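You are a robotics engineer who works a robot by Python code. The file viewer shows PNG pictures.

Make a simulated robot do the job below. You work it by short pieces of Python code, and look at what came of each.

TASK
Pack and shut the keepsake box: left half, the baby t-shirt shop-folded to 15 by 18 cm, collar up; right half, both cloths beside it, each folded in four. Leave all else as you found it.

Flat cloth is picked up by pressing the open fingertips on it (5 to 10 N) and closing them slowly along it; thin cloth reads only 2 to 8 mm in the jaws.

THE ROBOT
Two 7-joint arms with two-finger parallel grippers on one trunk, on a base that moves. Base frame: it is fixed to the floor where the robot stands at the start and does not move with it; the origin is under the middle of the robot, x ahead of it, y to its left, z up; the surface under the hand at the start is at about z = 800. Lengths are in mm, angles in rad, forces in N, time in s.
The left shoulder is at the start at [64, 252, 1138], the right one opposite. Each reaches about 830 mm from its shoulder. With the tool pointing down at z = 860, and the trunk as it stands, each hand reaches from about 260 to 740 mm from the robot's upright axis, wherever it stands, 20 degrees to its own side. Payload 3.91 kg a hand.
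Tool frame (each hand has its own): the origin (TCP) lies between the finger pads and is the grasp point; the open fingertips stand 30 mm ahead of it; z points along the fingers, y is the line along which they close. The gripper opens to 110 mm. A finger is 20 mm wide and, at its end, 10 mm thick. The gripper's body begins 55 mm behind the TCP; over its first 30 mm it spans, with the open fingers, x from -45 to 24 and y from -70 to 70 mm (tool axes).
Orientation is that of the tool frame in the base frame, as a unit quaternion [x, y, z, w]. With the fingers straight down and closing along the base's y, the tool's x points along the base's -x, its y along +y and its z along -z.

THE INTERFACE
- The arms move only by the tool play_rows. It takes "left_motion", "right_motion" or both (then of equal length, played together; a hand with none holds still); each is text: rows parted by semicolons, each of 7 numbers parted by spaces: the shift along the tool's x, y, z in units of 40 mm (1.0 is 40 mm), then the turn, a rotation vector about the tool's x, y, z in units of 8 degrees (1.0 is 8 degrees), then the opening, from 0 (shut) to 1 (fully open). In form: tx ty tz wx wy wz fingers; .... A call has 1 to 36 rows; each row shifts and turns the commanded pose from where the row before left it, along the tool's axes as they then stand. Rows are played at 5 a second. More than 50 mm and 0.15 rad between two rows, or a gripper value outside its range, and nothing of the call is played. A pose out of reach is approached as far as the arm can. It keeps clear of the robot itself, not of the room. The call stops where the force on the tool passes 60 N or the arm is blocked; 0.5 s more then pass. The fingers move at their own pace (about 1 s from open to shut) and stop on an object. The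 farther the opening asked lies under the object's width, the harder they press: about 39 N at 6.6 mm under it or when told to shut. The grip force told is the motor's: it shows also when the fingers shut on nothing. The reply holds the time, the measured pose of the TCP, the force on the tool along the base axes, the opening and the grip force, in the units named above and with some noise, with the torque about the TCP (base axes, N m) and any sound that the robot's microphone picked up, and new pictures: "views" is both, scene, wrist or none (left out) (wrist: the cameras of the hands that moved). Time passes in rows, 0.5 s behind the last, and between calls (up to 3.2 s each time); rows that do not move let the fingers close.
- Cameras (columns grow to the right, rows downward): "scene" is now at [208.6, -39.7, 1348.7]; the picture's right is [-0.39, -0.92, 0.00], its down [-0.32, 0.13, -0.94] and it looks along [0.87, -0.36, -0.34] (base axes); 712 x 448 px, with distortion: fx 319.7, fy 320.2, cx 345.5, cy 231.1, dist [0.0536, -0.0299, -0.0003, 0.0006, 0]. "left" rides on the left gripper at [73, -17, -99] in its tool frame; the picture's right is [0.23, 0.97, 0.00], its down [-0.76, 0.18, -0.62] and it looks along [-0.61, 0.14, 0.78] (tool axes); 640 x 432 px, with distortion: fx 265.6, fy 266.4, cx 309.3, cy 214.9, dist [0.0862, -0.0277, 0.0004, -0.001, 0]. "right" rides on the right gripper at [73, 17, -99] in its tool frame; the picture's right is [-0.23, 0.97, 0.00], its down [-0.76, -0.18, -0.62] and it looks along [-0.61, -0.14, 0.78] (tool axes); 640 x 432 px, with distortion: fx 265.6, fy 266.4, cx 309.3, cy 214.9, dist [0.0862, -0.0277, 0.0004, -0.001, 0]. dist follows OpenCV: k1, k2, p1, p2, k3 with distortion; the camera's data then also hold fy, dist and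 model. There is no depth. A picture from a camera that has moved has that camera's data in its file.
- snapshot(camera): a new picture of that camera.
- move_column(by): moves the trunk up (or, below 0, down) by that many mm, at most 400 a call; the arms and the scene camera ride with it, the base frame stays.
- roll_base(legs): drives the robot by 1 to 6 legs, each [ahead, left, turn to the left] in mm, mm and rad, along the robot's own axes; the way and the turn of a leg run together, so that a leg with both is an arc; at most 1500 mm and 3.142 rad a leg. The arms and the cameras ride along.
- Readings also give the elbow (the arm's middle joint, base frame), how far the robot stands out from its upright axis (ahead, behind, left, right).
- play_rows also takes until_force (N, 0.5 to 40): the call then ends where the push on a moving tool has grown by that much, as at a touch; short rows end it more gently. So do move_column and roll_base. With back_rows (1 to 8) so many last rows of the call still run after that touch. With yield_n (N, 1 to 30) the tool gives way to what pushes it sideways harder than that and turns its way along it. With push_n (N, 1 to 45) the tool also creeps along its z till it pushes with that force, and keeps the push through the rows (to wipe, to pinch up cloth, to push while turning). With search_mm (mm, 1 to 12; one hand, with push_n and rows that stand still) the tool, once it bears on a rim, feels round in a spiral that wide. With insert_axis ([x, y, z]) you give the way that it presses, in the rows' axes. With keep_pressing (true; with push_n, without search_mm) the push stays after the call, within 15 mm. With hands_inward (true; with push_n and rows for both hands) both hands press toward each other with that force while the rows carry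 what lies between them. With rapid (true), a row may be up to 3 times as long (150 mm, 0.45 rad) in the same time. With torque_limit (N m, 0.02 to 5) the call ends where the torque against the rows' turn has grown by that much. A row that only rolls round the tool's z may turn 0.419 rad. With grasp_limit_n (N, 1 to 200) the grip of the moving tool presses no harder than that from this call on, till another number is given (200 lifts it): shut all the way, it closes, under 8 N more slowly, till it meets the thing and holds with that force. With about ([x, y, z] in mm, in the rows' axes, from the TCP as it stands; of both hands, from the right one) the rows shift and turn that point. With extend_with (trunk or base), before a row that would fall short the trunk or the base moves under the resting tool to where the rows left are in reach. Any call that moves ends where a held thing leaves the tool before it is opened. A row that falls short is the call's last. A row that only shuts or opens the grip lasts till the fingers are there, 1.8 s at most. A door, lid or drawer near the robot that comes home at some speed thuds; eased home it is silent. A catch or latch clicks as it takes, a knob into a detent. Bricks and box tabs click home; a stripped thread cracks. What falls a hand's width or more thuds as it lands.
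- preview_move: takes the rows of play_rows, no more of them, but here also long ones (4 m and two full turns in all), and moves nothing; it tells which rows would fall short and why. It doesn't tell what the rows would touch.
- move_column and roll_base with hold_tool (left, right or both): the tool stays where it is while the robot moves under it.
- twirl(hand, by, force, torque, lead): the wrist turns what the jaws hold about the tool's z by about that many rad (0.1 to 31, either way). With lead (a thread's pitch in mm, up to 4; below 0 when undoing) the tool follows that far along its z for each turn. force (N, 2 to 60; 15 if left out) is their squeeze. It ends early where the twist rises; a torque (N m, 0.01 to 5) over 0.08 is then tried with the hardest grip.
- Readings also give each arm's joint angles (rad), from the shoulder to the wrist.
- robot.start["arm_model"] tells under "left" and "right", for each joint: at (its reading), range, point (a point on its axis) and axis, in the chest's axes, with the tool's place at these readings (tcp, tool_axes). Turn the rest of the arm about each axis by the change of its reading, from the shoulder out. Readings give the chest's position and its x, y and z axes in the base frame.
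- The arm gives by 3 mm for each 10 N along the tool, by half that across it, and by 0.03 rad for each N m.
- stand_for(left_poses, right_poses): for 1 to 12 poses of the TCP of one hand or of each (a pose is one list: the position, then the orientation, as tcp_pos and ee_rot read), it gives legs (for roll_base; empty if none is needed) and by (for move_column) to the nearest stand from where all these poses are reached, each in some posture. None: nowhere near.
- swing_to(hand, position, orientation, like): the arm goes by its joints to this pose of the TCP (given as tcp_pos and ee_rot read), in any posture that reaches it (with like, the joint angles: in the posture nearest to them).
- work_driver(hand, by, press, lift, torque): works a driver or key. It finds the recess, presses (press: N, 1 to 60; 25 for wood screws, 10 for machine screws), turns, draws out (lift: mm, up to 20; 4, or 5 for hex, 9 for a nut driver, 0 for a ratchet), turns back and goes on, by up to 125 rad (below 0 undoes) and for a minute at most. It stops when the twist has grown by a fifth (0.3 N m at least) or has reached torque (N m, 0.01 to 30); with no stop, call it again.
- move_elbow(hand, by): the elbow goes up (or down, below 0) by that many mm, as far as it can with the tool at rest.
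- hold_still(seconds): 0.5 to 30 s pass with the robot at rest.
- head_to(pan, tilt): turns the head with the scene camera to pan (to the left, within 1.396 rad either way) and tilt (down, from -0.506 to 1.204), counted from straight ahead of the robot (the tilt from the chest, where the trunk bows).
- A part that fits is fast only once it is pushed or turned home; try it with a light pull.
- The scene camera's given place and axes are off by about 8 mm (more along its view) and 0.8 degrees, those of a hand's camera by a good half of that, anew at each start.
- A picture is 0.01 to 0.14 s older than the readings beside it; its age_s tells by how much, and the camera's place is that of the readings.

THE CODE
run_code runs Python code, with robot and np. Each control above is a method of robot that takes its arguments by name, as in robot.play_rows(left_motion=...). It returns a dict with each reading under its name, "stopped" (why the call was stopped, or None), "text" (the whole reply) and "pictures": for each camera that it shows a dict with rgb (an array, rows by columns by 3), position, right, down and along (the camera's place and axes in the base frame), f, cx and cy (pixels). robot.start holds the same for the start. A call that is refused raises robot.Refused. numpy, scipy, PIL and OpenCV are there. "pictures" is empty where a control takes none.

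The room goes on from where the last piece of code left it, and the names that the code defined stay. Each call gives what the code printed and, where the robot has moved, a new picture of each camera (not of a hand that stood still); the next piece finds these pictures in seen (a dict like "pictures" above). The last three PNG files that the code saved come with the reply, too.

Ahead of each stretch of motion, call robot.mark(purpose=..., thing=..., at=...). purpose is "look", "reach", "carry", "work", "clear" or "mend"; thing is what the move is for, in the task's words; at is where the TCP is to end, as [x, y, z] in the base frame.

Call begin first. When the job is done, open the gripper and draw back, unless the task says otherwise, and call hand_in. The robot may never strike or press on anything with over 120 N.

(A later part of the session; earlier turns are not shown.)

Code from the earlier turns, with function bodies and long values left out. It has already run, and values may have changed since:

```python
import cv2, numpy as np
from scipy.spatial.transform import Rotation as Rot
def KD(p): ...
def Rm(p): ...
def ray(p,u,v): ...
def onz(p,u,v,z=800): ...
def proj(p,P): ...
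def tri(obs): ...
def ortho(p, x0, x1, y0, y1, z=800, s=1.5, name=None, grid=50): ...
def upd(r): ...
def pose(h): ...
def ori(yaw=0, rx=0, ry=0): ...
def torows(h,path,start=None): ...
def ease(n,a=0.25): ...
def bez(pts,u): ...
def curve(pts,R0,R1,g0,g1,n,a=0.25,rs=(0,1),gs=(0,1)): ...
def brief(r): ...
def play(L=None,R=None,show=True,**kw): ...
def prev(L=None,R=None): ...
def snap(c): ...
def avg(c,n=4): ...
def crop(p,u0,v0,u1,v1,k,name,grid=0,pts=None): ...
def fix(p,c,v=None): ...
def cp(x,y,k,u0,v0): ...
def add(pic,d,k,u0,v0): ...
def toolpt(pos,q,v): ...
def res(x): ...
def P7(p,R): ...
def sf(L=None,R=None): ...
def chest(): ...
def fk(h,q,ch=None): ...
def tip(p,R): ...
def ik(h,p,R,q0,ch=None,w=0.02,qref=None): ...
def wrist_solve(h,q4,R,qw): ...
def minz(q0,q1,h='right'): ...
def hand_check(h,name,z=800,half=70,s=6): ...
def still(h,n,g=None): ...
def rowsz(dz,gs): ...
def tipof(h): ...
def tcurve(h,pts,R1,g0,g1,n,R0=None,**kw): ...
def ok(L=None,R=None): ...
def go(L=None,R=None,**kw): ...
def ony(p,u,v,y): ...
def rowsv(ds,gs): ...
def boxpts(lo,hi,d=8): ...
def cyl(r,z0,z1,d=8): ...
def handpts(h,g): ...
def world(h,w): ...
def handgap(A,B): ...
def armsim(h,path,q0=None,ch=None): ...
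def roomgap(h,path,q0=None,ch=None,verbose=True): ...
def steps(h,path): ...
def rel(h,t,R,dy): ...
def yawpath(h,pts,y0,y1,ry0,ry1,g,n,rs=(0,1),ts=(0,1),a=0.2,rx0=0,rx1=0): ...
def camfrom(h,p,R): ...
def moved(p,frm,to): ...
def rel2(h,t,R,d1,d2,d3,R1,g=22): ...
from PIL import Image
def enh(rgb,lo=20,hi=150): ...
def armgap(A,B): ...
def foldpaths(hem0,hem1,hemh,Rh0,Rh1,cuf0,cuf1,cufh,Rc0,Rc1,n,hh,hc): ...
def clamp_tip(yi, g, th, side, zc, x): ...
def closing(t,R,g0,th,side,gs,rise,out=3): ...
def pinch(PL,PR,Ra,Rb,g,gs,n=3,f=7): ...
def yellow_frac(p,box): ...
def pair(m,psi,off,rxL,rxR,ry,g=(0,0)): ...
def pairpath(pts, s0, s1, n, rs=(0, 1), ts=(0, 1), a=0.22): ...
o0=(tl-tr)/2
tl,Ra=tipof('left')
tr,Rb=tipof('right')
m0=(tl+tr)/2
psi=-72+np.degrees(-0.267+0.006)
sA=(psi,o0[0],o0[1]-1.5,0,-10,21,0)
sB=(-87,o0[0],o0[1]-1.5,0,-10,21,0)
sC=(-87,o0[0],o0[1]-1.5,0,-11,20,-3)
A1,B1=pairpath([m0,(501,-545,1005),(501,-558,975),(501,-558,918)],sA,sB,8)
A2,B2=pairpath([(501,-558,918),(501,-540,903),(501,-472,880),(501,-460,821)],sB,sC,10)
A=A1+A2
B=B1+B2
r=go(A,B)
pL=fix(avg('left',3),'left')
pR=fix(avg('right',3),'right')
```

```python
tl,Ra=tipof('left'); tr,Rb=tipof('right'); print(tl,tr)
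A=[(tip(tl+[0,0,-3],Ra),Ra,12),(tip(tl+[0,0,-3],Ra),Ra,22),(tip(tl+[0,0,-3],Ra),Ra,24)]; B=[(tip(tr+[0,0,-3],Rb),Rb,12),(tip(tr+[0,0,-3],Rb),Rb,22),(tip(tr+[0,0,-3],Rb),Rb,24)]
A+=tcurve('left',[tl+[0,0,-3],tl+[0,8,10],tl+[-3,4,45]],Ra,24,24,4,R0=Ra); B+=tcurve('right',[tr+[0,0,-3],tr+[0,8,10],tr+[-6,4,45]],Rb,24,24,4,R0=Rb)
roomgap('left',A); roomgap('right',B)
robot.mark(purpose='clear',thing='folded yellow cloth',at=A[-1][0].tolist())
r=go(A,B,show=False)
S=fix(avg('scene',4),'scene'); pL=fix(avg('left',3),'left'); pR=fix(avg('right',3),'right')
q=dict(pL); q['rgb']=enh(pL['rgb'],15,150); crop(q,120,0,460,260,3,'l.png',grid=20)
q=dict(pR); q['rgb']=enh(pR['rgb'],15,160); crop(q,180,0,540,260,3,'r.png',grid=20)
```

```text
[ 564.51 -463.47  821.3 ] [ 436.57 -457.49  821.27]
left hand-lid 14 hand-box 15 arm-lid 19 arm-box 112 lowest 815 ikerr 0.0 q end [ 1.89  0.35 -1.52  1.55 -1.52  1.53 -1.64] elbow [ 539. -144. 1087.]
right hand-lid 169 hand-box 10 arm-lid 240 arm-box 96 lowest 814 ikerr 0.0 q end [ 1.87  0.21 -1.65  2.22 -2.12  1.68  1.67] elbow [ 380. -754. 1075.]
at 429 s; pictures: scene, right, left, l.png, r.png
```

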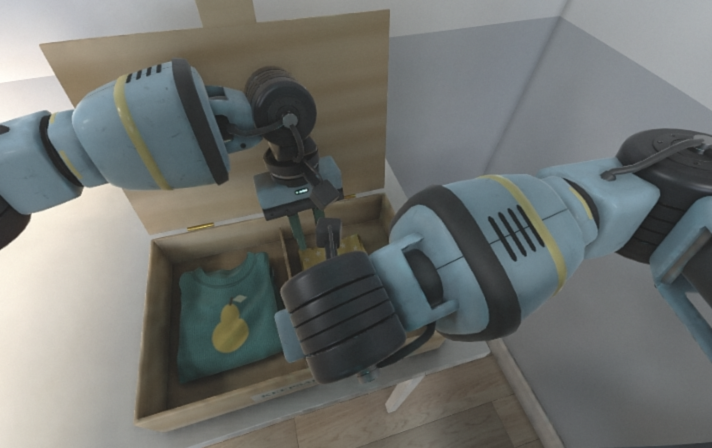

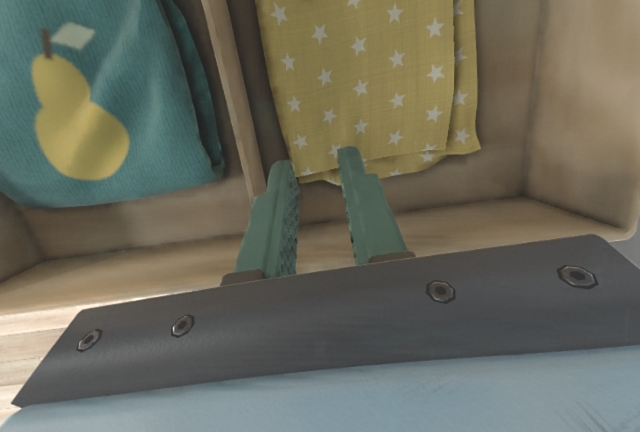

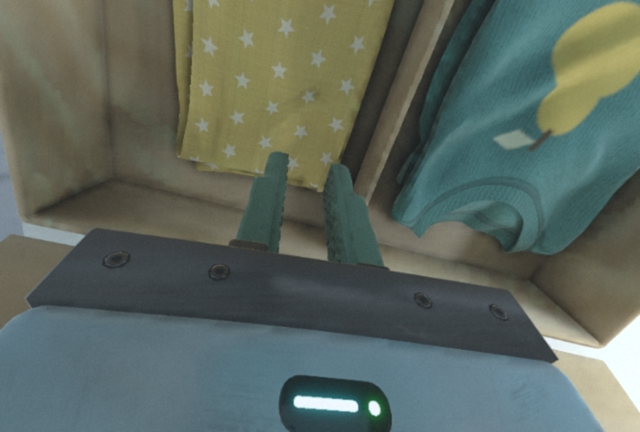

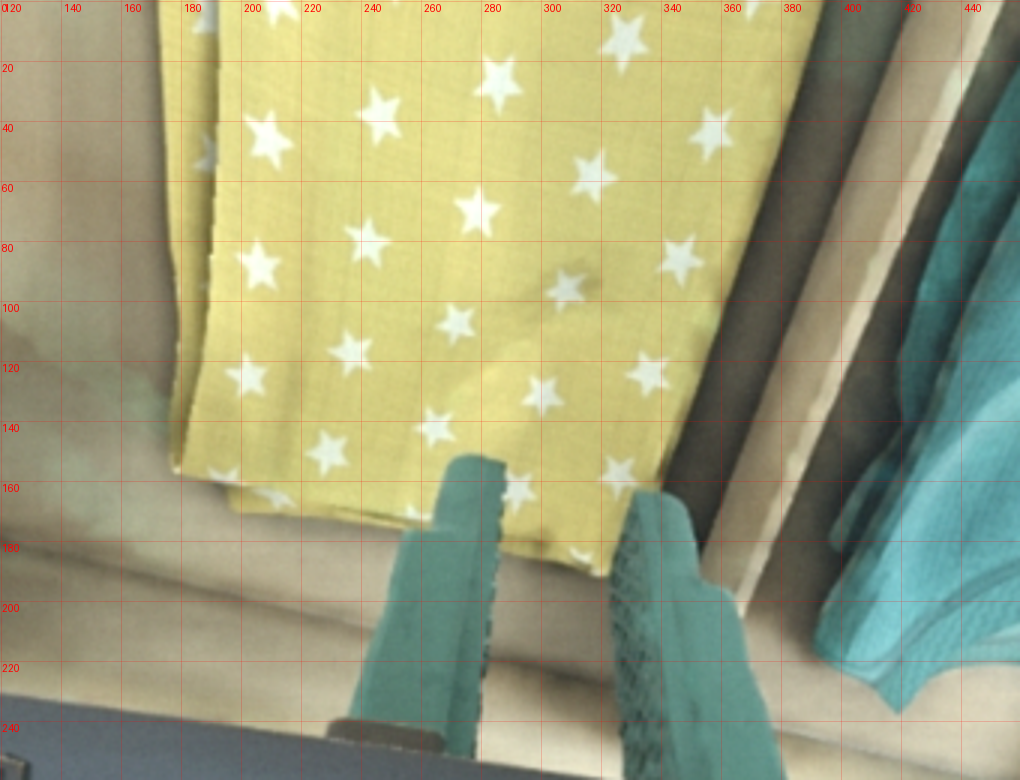

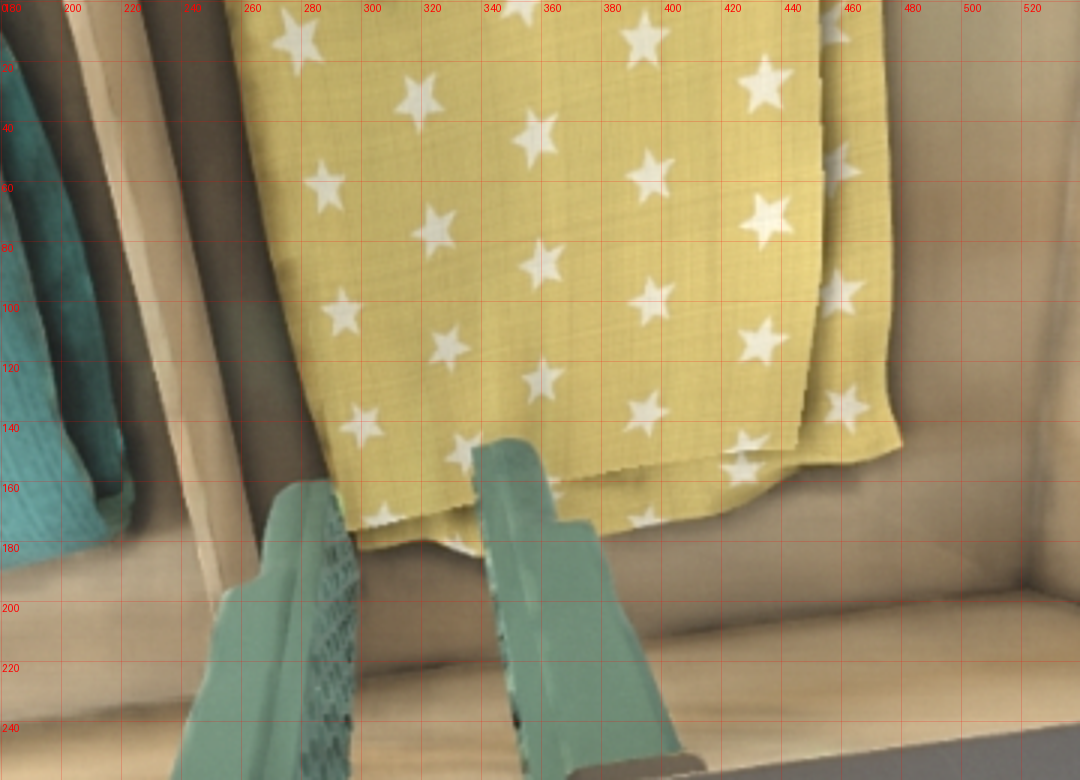

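```python
tl,Ra=tipof('left'); tr,Rb=tipof('right'); m0=(tl+tr)/2
Z=Rot.from_euler('z',87,degrees=True); oo=Z.apply((tl-tr)/2); print(oo)
sA=(-87,oo[0],oo[1],0,-11,20,-3); sB=(-15.3,0,140,0,-4,4,0)
A,B=pairpath([m0,m0+[-15,0,70],(490,-484,960)],sA,sB,14,rs=(0.15,1),ts=(0.15,1),a=0.2)
A=[(p,Q,26) for p,Q,g in A]; B=[(p,Q,26) for p,Q,g in B]
print(steps('left',A),steps('right',B),handgap(A,B),armgap(A,B)); roomgap('left',A); roomgap('right',B); print(ok(A,B))
```

```text
[ 6.27 65.13  0.37]
(np.float64(15.8), 0.125) (np.float64(22.8), 0.126) [ 3.  3.  3.  9. 16. 23. 30. 37. 45. 54. 62. 70. 76. 79.] [73, 74, 75, 84, 92, 100, 108, 116, 125, 133, 141, 149, 155, 158]
left hand-lid 13 hand-box 34 arm-lid 35 arm-box 154 lowest 866 ikerr 0.0 q end [ 2.07  0.71 -1.45  2.07 -1.48  1.61 -0.2 ] elbow [ 521.  -28. 1144.]
right hand-lid 150 hand-box 28 arm-lid 208 arm-box 141 lowest 865 ikerr 0.0 q end [ 2.04  0.72 -1.42  2.08 -1.48  1.63 -0.2 ] elbow [ 284. -891. 1138.]
True
at 429 s; pictures: scene
```

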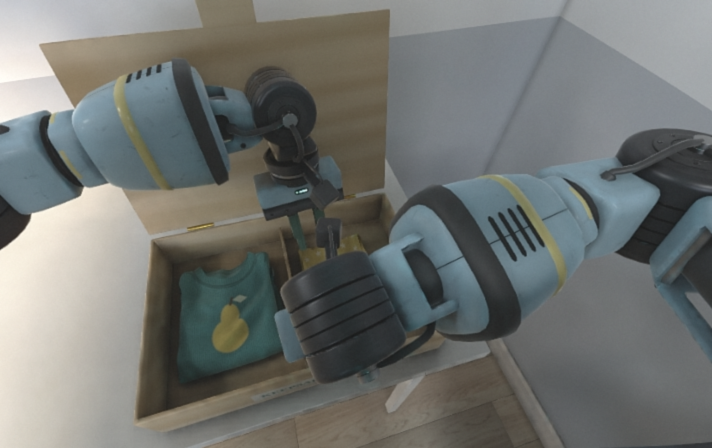

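```python
import inspect
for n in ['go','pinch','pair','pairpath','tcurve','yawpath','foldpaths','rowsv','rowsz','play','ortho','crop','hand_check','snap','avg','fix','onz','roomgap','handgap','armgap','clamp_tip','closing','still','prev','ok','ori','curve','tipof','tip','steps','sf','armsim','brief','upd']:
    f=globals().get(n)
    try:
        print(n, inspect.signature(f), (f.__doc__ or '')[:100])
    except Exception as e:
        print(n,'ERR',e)
print(len(A),len(B)); print(A[-1]); print(B[-1])
print(tipof('left')); print(tipof('right'))
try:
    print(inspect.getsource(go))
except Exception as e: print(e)
```

```text
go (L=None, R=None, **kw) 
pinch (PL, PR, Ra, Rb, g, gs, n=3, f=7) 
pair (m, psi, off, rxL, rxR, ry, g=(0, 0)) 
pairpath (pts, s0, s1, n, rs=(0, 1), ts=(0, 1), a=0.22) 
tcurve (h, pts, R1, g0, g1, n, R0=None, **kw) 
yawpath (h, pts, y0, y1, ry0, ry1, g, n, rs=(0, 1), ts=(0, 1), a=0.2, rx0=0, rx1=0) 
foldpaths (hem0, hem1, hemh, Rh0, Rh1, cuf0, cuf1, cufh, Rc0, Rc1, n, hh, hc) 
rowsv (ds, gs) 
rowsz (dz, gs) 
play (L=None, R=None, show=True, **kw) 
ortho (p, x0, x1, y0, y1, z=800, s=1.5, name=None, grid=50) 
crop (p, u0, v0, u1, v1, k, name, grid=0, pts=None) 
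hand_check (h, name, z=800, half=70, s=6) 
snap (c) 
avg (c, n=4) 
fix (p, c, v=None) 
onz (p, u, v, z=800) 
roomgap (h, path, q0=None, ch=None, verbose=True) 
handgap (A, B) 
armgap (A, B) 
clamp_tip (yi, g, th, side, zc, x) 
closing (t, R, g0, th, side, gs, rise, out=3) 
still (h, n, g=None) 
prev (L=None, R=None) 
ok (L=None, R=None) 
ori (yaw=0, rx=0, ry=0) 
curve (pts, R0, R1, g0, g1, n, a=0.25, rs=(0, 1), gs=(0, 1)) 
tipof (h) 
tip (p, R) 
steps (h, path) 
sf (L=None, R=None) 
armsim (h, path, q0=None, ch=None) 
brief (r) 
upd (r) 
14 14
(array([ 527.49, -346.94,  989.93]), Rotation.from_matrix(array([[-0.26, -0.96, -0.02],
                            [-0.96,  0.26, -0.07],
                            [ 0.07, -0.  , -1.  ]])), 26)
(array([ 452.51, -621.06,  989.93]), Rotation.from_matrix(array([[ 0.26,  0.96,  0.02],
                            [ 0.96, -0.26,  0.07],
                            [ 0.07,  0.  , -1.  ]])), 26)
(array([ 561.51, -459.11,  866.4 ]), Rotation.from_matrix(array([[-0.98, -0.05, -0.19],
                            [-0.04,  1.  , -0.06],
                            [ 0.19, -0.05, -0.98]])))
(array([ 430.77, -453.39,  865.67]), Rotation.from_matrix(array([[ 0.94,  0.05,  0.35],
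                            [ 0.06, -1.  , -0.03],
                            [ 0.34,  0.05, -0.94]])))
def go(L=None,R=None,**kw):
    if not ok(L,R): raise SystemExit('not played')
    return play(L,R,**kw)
at 429 s; pictures: none, as the robot has not moved
```

```python
p=fix(avg('scene',3),'scene'); Image.fromarray(p['rgb']).resize((1424,896),Image.BICUBIC).save('s0.png')
q=robot.start['pictures']['scene']; Image.fromarray(q['rgb']).resize((1424,896),Image.BICUBIC).save('s1.png')
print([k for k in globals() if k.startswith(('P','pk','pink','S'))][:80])
```

```text
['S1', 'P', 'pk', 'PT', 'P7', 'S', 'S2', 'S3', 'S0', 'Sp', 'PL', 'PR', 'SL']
at 429 s; pictures: s0.png, s1.png
```

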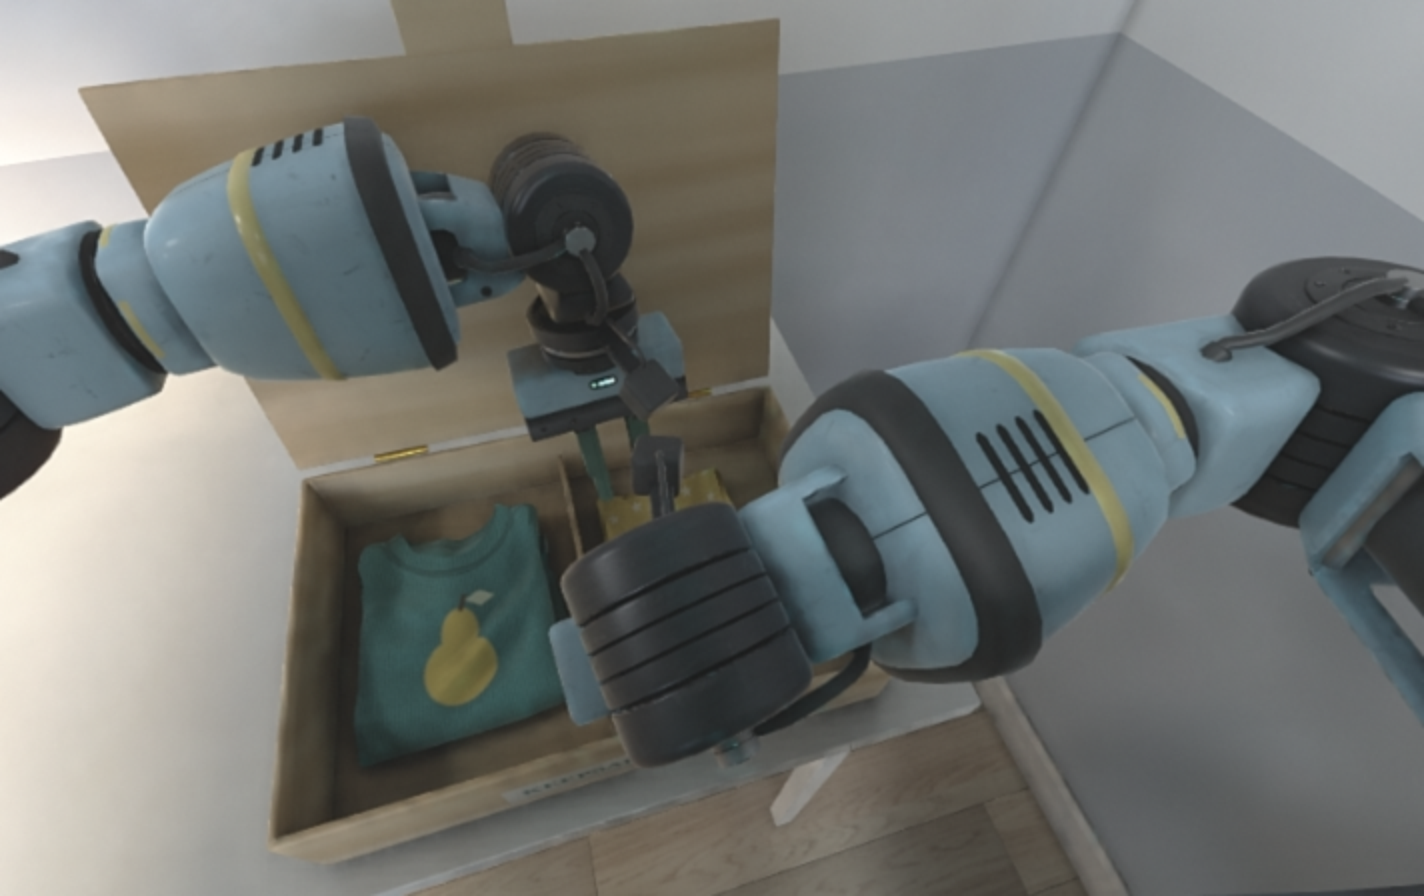

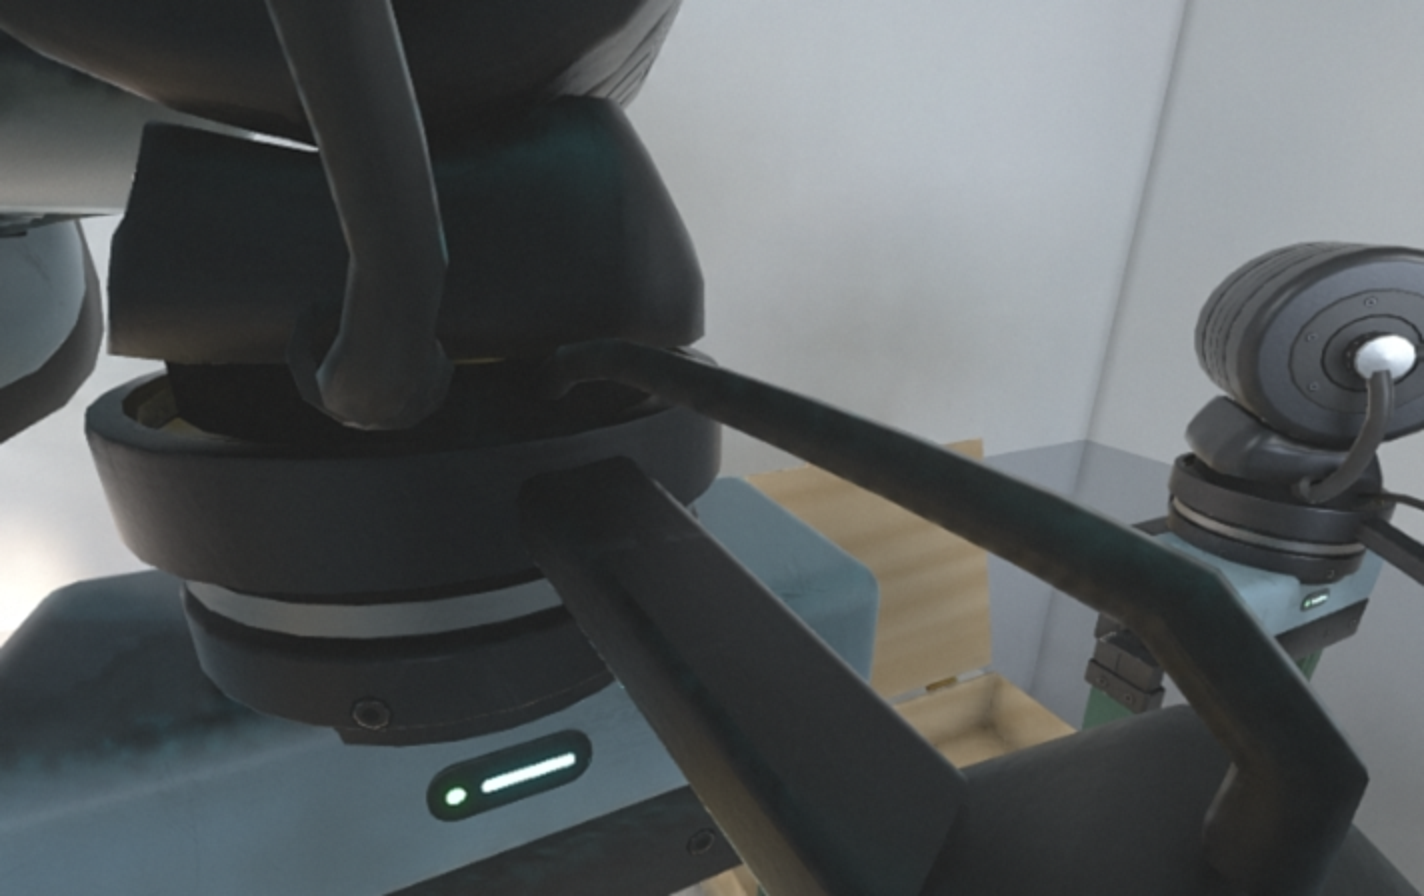

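```python
print(handgap(A,B), armgap(A,B)); roomgap('left',A); roomgap('right',B)
robot.mark(purpose='clear',thing='yellow cloth in the right half',at=[490,-484,990])
r=go(A,B)
p=fix(avg('scene',3),'scene'); ortho(p,350,660,-630,-190,z=822,s=2.5,name='o1.png')
```

```text
[ 3.  3.  3.  9. 16. 23. 30. 37. 45. 54. 62. 70. 76. 79.] [73, 74, 75, 84, 92, 100, 108, 116, 125, 133, 141, 149, 155, 158]
left hand-lid 13 hand-box 34 arm-lid 35 arm-box 154 lowest 866 ikerr 0.0 q end [ 2.07  0.71 -1.45  2.07 -1.48  1.61 -0.2 ] elbow [ 521.  -28. 1144.]
right hand-lid 150 hand-box 28 arm-lid 208 arm-box 141 lowest 865 ikerr 0.0 q end [ 2.04  0.72 -1.42  2.08 -1.48  1.63 -0.2 ] elbow [ 284. -891. 1138.]
stopped: None
left pos [528.2, -346.2, 989.6] z [-0.02, -0.07, -1.0] y [-0.96, 0.26, -0.0] F [-0.1, -0.2, -0.4] gap 26.5 grip 0.1 elb [520.1, -26.1, 1148.0] q [2.075, 0.714, -1.471, 2.075, -1.477, 1.597, -0.206]
right pos [452.9, -621.3, 989.9] z [0.02, 0.07, -1.0] y [0.97, -0.26, -0.0] F [-0.5, 0.2, -0.2] gap 26.5 grip 0.0 elb [283.1, -890.6, 1141.0] q [2.047, 0.723, -1.438, 2.075, -1.482, 1.618, -0.213]
left joints allow a turn about the tool's z of: [2.793, -3.142] | right joints allow a turn about the tool's z of: [3.142, -2.793] | robot x, y, heading: [80.3, -372.1, -0.268] | chest position: [124.1, -381.9, 1144.3] | stops so far: 2
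at 433 s; pictures: scene, right, left, o1.png
```

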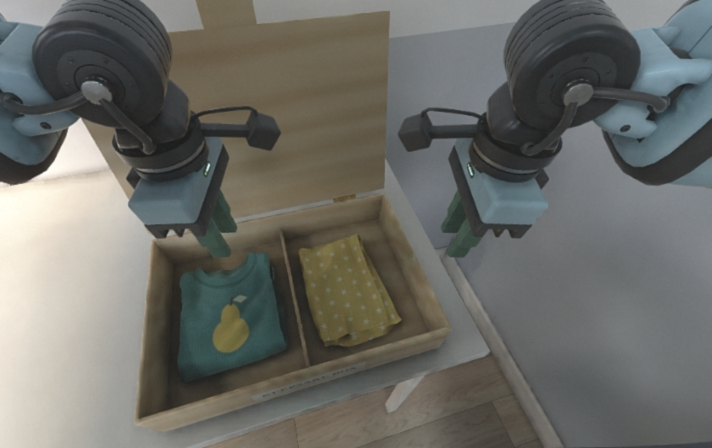

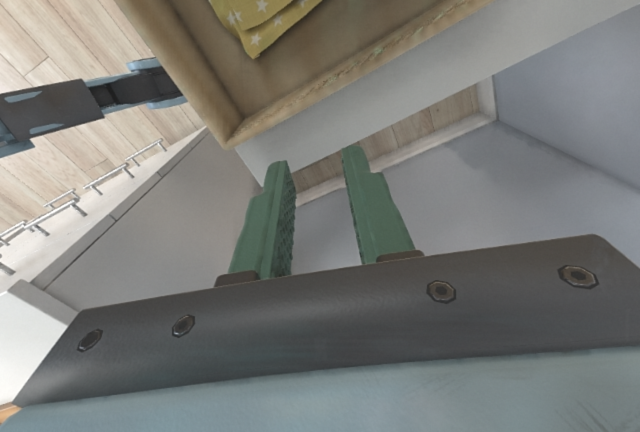

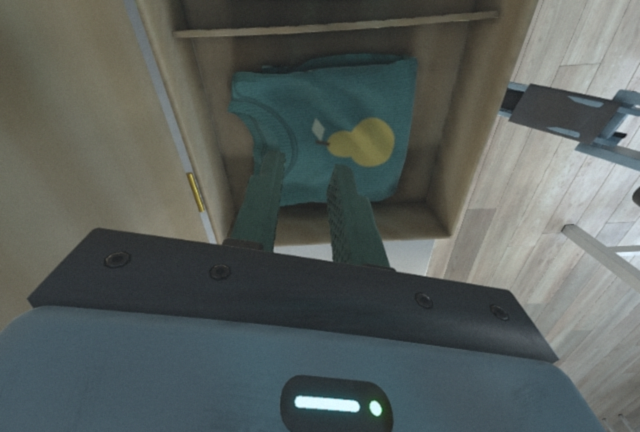

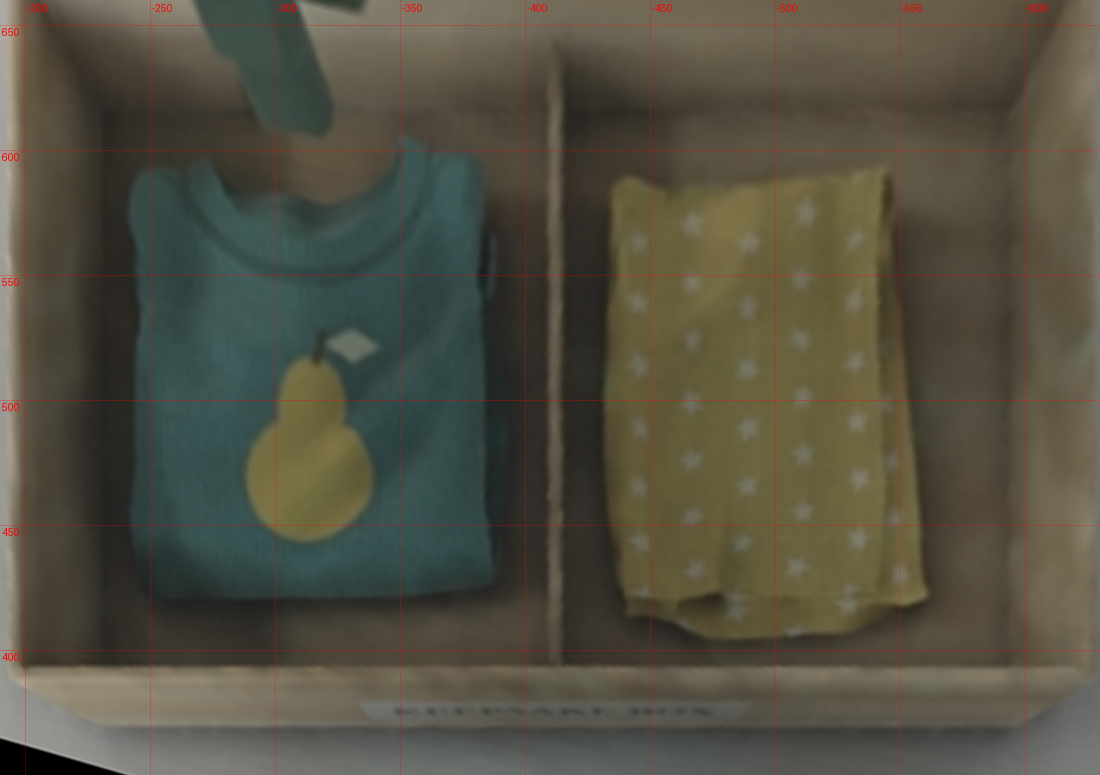

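```python
robot.mark(purpose='reach',thing='pink cloth',at=[510,440,990])
r=upd(robot.roll_base(legs=[[-103,808,0.267]])); brief(r)
p=fix(avg('scene',4),'scene'); PK0=p; ortho(p,350,930,200,680,z=801,s=1.8,name='o1.png')
```

```text
stopped: None
left pos [511.2, 577.0, 989.4] z [0.0, -0.07, -1.0] y [-1.0, 0.01, -0.0] F [0.0, -0.3, -0.5] gap 26.5 grip 0.1 elb [421.1, 884.0, 1148.0] q [2.075, 0.712, -1.471, 2.075, -1.478, 1.597, -0.208]
right pos [510.3, 293.1, 990.1] z [-0.0, 0.07, -1.0] y [1.0, -0.0, -0.0] F [-0.3, -0.2, -0.2] gap 26.5 grip 0.1 elb [416.9, -12.9, 1140.9] q [2.047, 0.721, -1.438, 2.077, -1.482, 1.618, -0.209]
robot x, y, heading: [83.2, 434.6, -0.005] | chest position: [130.3, 437.7, 1144.2] | stops so far: 2
at 440 s; pictures: scene, right, left, o1.png
```

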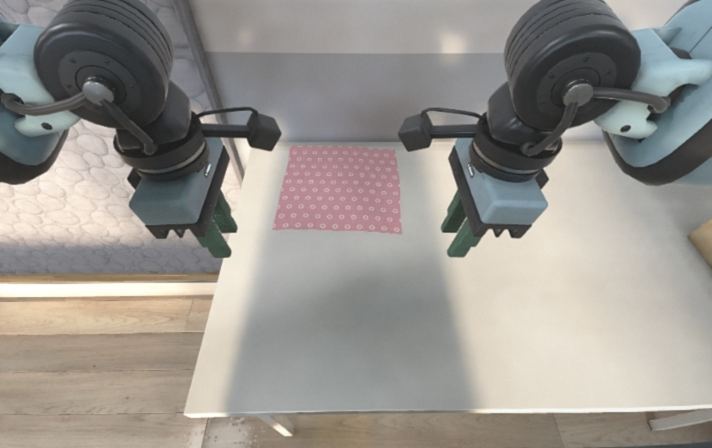

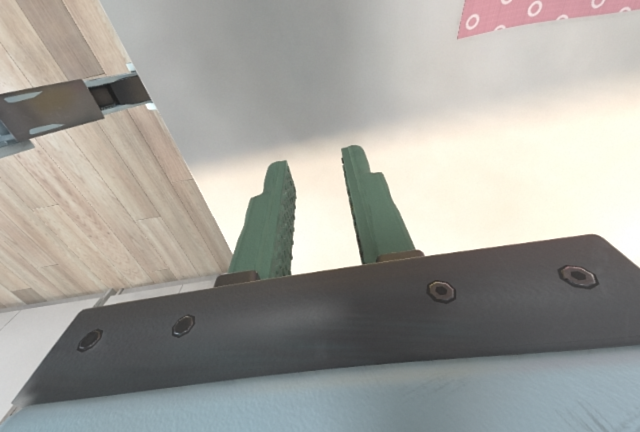

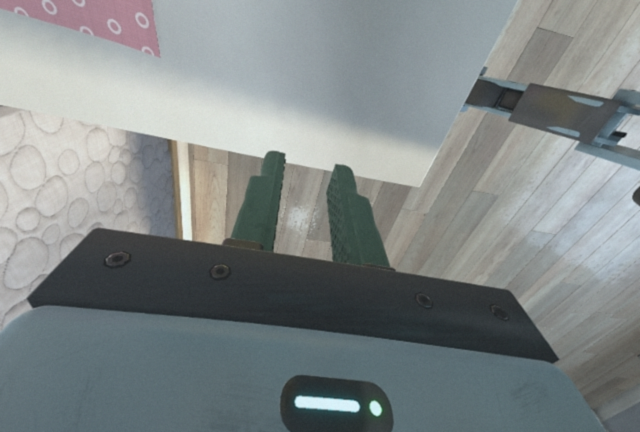

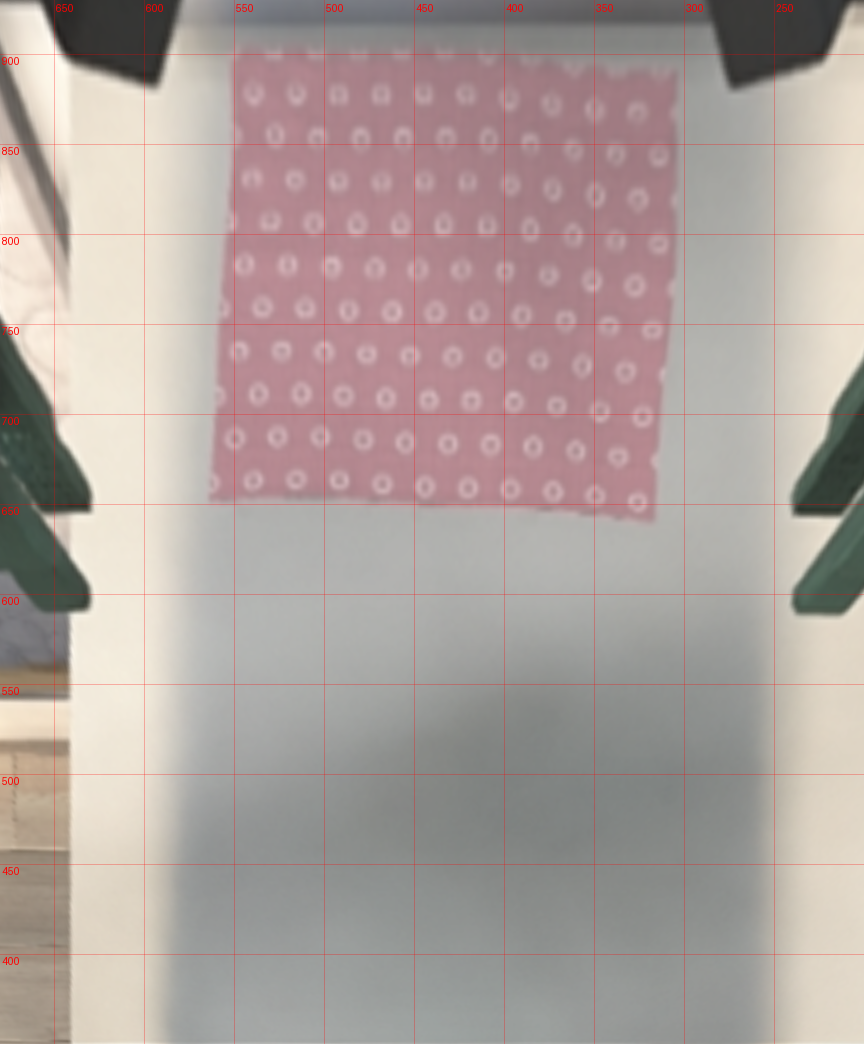

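```python
Ra=ori(90,-4,0); Rb=ori(-90,4,0)
PL=np.array([672,546,801.]); PR=np.array([662,334,801.])
A=tcurve('left',[[620,556,945],PL+[-5,0,75],PL+[0,0,28]],Ra,26,26,9); B=tcurve('right',[[612,320,945],PR+[-5,0,75],PR+[0,0,28]],Rb,26,26,9)
print(steps('left',A),steps('right',B),handgap(A,B),armgap(A,B))
robot.mark(purpose='reach',thing='pink cloth, near corners',at=[667,440,831])
r=go(A,B)
hand_check('left','hl.png',z=801,half=60,s=6); hand_check('right','hr.png',z=801,half=60,s=6)
I=Image.new('RGB',(1440,720)); I.paste(Image.open('hl.png'),(0,0)); I.paste(Image.open('hr.png'),(720,0)); I.save('hh.png')
import os; os.remove('hl.png'); os.remove('hr.png')
```

```text
(np.float64(30.6), 0.001) (np.float64(29.8), 0.001) [75. 65. 53. 42. 32. 23. 17. 14. 13.] [153, 145, 134, 123, 113, 105, 99, 97, 96]
stopped: None
left pos [671.8, 548.0, 859.0] z [0.0, -0.06, -1.0] y [-1.0, 0.0, -0.0] F [-0.2, -0.3, -0.4] gap 26.5 grip 0.0 elb [464.0, 787.1, 1081.9] q [1.871, 0.387, -1.564, 1.307, -1.672, 1.422, -0.651]
right pos [662.3, 332.3, 858.7] z [-0.0, 0.07, -1.0] y [1.0, 0.0, -0.0] F [-0.3, -0.4, -0.5] gap 26.5 grip 0.0 elb [462.0, 86.1, 1076.9] q [1.854, 0.389, -1.539, 1.344, -1.689, 1.438, -0.62]
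left joints allow a turn about the tool's z of: [2.269, -3.665] | right joints allow a turn about the tool's z of: [3.665, -2.269] | robot x, y, heading: [83.3, 434.7, -0.005] | chest position: [130.5, 437.6, 1144.2] | stops so far: 2
at 442 s; pictures: scene, right, left, hh.png
```

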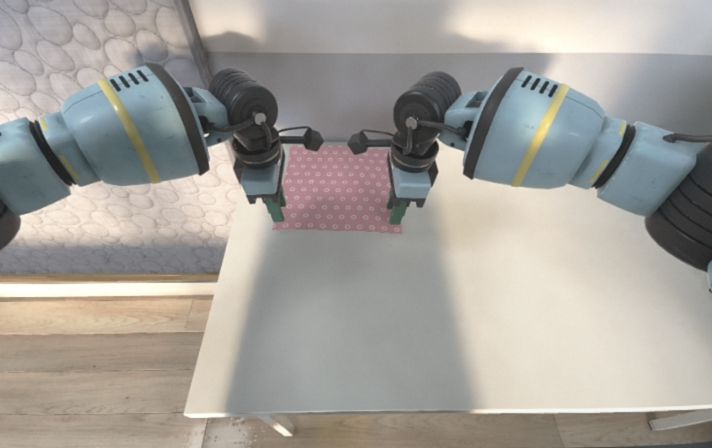

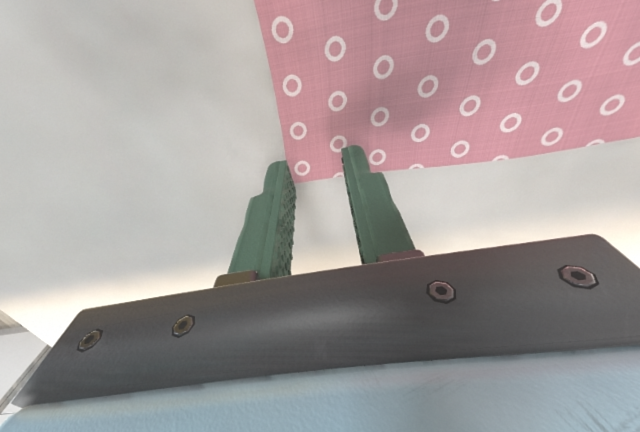

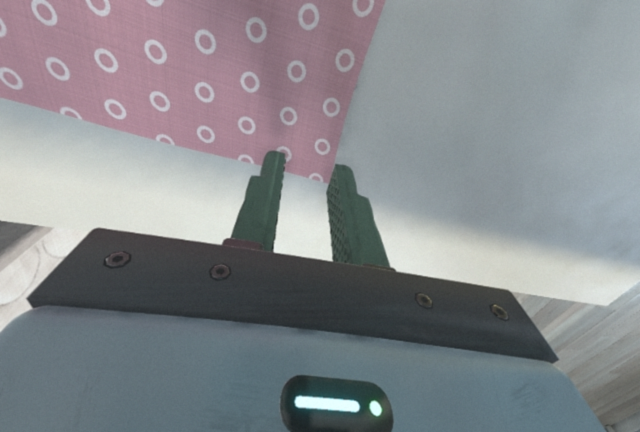

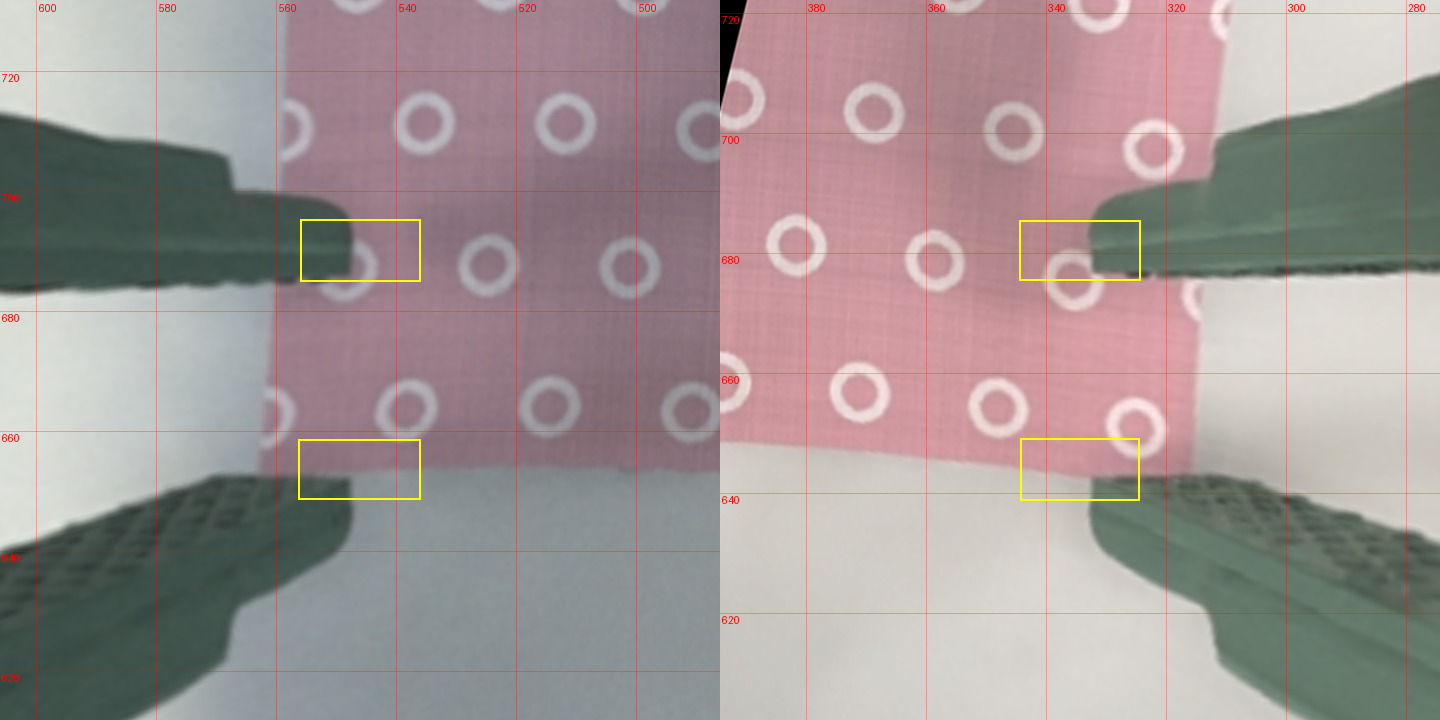

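```python
robot.mark(purpose='reach',thing='pink cloth, near corners',at=[668,440,831])
r=pinch([674,546,801],[663.5,332.5,801],Ra,Rb,26,[22,18,14,10,7,0,0])
```

```text
[674.3 545.9 802.9] [-1.5, 0.5, 8.1] [663.2 332.6 799.9] [0.1, -0.7, 8.4]
left [674.1 545.7 802.9] gap 1.9 grip 32.0 F [-0.2, -1.2, 6.8]
right [663.5 333.1 799.9] gap 1.9 grip 35.3 F [-0.4, 0.6, 7.6]
at 448 s; pictures: scene, right, left
```

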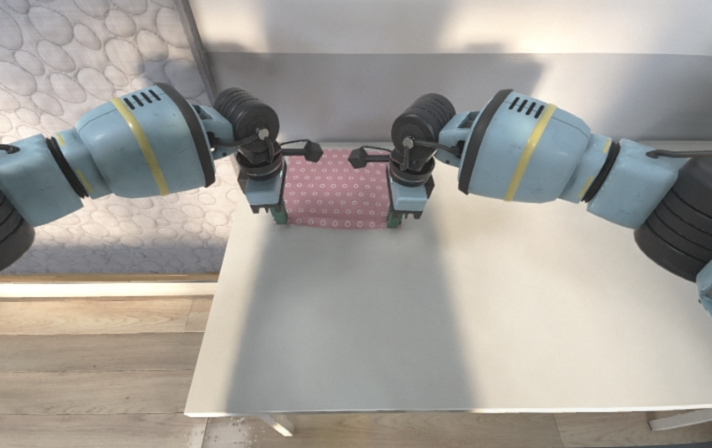

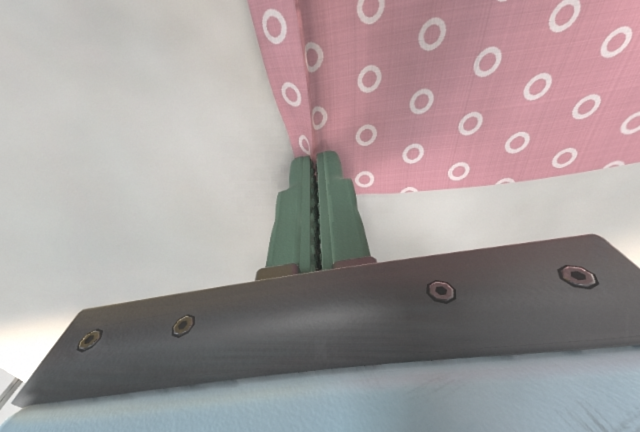

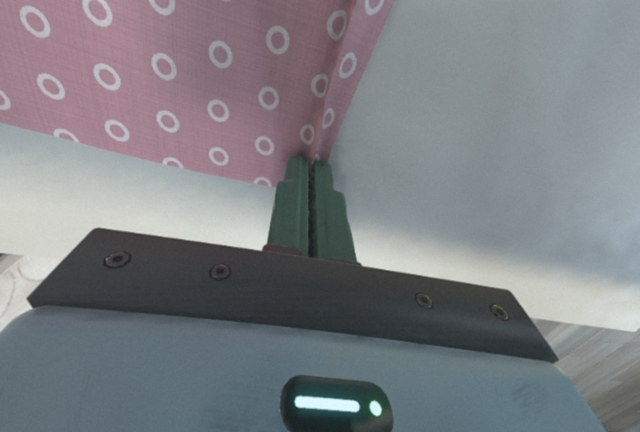

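```python
A=tcurve('left',[[660,545,814],[520,531,812],[412,530,811]],Ra,0,0,14); B=tcurve('right',[[650,332,811],[516,318,810],[413,317,809]],Rb,0,0,14)
print(steps('left',A),steps('right',B),handgap(A,B),[round(np.linalg.norm(a[0]-b[0]),1) for a,b in zip(A,B)])
robot.mark(purpose='carry',thing='pink cloth',at=[412,424,840])
r=go(A,B)
p=fix(avg('scene',4),'scene'); ortho(p,370,700,250,610,z=801,s=3,name='o1.png')
```

```text
(np.float64(23.1), 0.001) (np.float64(22.0), 0.001) [16. 16. 16. 15. 15. 15. 15. 14. 14. 13. 13. 13. 13. 13.] [np.float64(217.5), np.float64(217.5), np.float64(217.5), np.float64(217.5), np.float64(217.4), np.float64(217.4), np.float64(217.4), np.float64(217.3), np.float64(217.3), np.float64(217.3), np.float64(217.2), np.float64(217.2), np.float64(217.2), np.float64(217.2)]
stopped: None
left pos [412.3, 531.0, 837.7] z [-0.01, -0.07, -1.0] y [-1.0, 0.0, 0.01] F [0.0, -0.7, -0.3] gap 1.9 grip 32.0 elb [428.0, 851.1, 1049.9] q [1.751, 0.597, -1.672, 2.286, -1.927, 1.463, 0.14]
right pos [413.0, 315.1, 837.0] z [-0.0, 0.07, -1.0] y [1.0, -0.01, -0.0] F [-0.2, -0.1, -0.2] gap 1.9 grip 34.8 elb [407.1, -6.1, 1047.1] q [1.719, 0.7, -1.644, 2.325, -1.943, 1.468, 0.075]
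left joints allow a turn about the tool's z of: [3.316, -3.142] | right joints allow a turn about the tool's z of: [3.142, -3.142] | robot x, y, heading: [83.3, 434.7, -0.005] | chest position: [130.5, 437.5, 1144.8] | stops so far: 2
at 451 s; pictures: scene, right, left, o1.png
```

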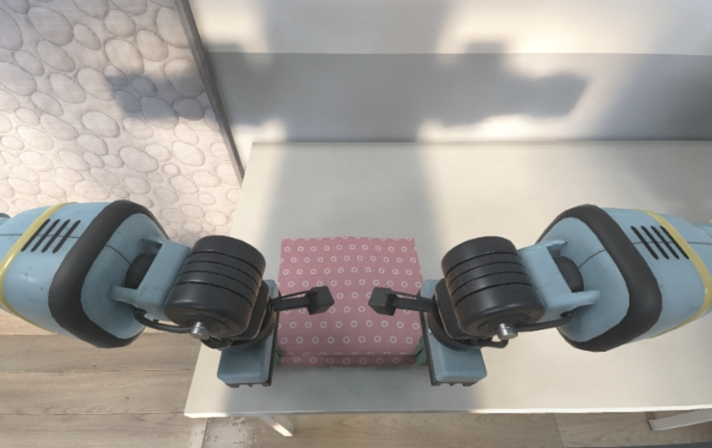

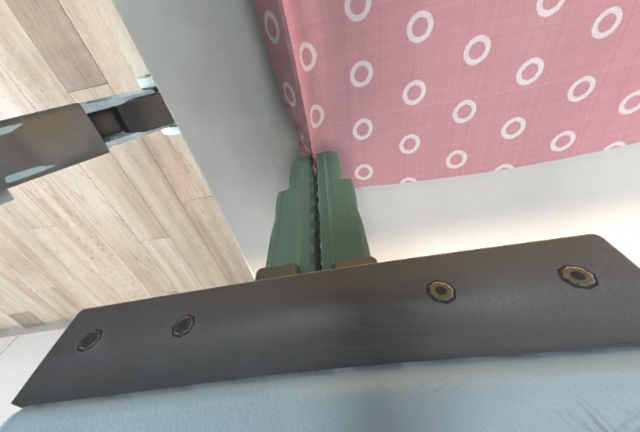

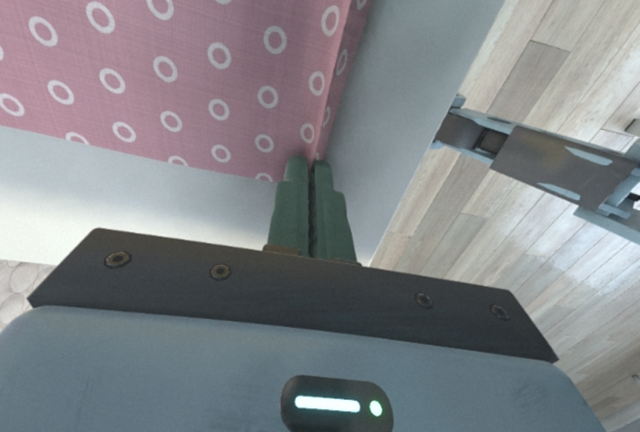

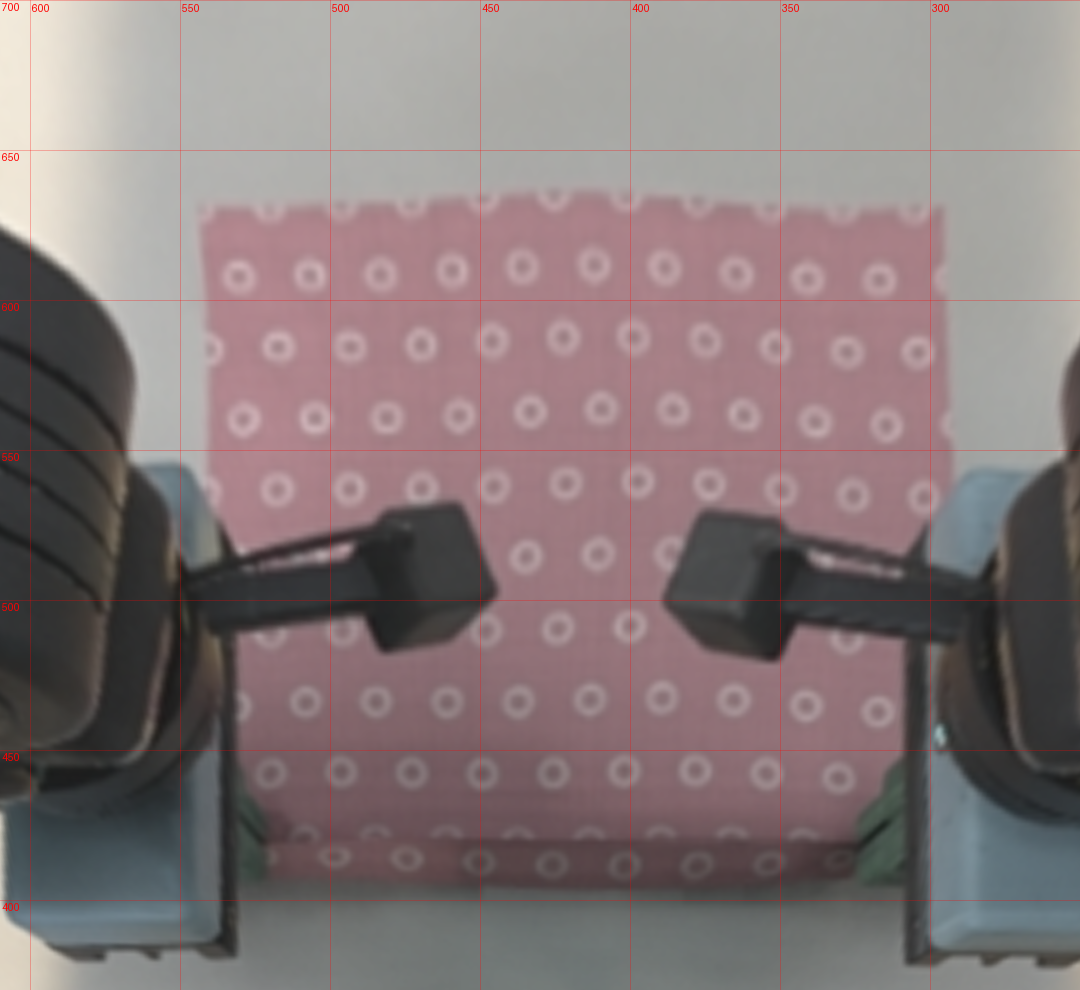

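```python
def arc2(p0,p1,h,fa=0.08,fb=0.78):
    p0=np.array(p0,float);p1=np.array(p1,float)
    zc=(8*(800+h)-p0[2]-p1[2])/6
    a=p0+(p1-p0)*fa; b=p0+(p1-p0)*fb; a[2]=b[2]=zc
    return [a,b,p1]
tl=tipof('left')[0]; tr=tipof('right')[0]; print(tl,tr)
Ra2=ori(90,-4,22); Rb2=ori(-90,4,22)
A=tcurve('left',arc2(tl,[598,534.5,823],76),Ra2,0,0,16); B=tcurve('right',arc2(tr,[598,322.5,821],75),Rb2,0,0,16)
print(steps('left',A),steps('right',B),handgap(A,B))
print([(p+R.apply([0,0,30])).round()[[0,2]].tolist() for p,R,g in A])
robot.mark(purpose='work',thing='pink cloth, first fold',at=[609,428,850])
r=go(A,B)
p=fix(avg('scene',4),'scene'); ortho(p,440,700,250,610,z=803,s=3,name='o1.png')
```

```text
[412.09 528.92 807.77] [412.92 317.22 807.08]
(np.float64(19.2), 0.029) (np.float64(19.2), 0.029) [11. 11. 11. 11. 11. 11. 11. 11. 11. 12. 12. 12. 12. 12. 12. 12.]
[[413.0, 814.0], [416.0, 823.0], [422.0, 835.0], [432.0, 849.0], [445.0, 860.0], [462.0, 869.0], [479.0, 874.0], [498.0, 876.0], [516.0, 875.0], [534.0, 872.0], [551.0, 865.0], [567.0, 856.0], [580.0, 846.0], [589.0, 836.0], [595.0, 828.0], [598.0, 823.0]]
stopped: None
left pos [608.9, 537.3, 850.9] z [-0.37, -0.06, -0.93] y [-0.93, -0.01, 0.37] F [0.5, 0.6, 0.5] gap 1.9 grip 31.6 elb [466.0, 770.0, 1064.2] q [1.817, 0.333, -1.531, 1.225, -1.424, 1.655, -0.658]
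right pos [608.8, 320.9, 848.2] z [-0.38, 0.07, -0.92] y [0.93, 0.0, -0.38] F [-0.1, 0.0, 0.2] gap 1.9 grip 35.4 elb [460.0, 93.3, 1061.0] q [1.801, 0.368, -1.513, 1.234, -1.431, 1.663, -0.693]
left joints allow a turn about the tool's z of: [2.269, -3.665] | right joints allow a turn about the tool's z of: [3.665, -2.269] | robot x, y, heading: [83.3, 434.7, -0.005] | chest position: [130.8, 437.5, 1144.2] | stops so far: 2
at 455 s; pictures: scene, right, left, o1.png
```

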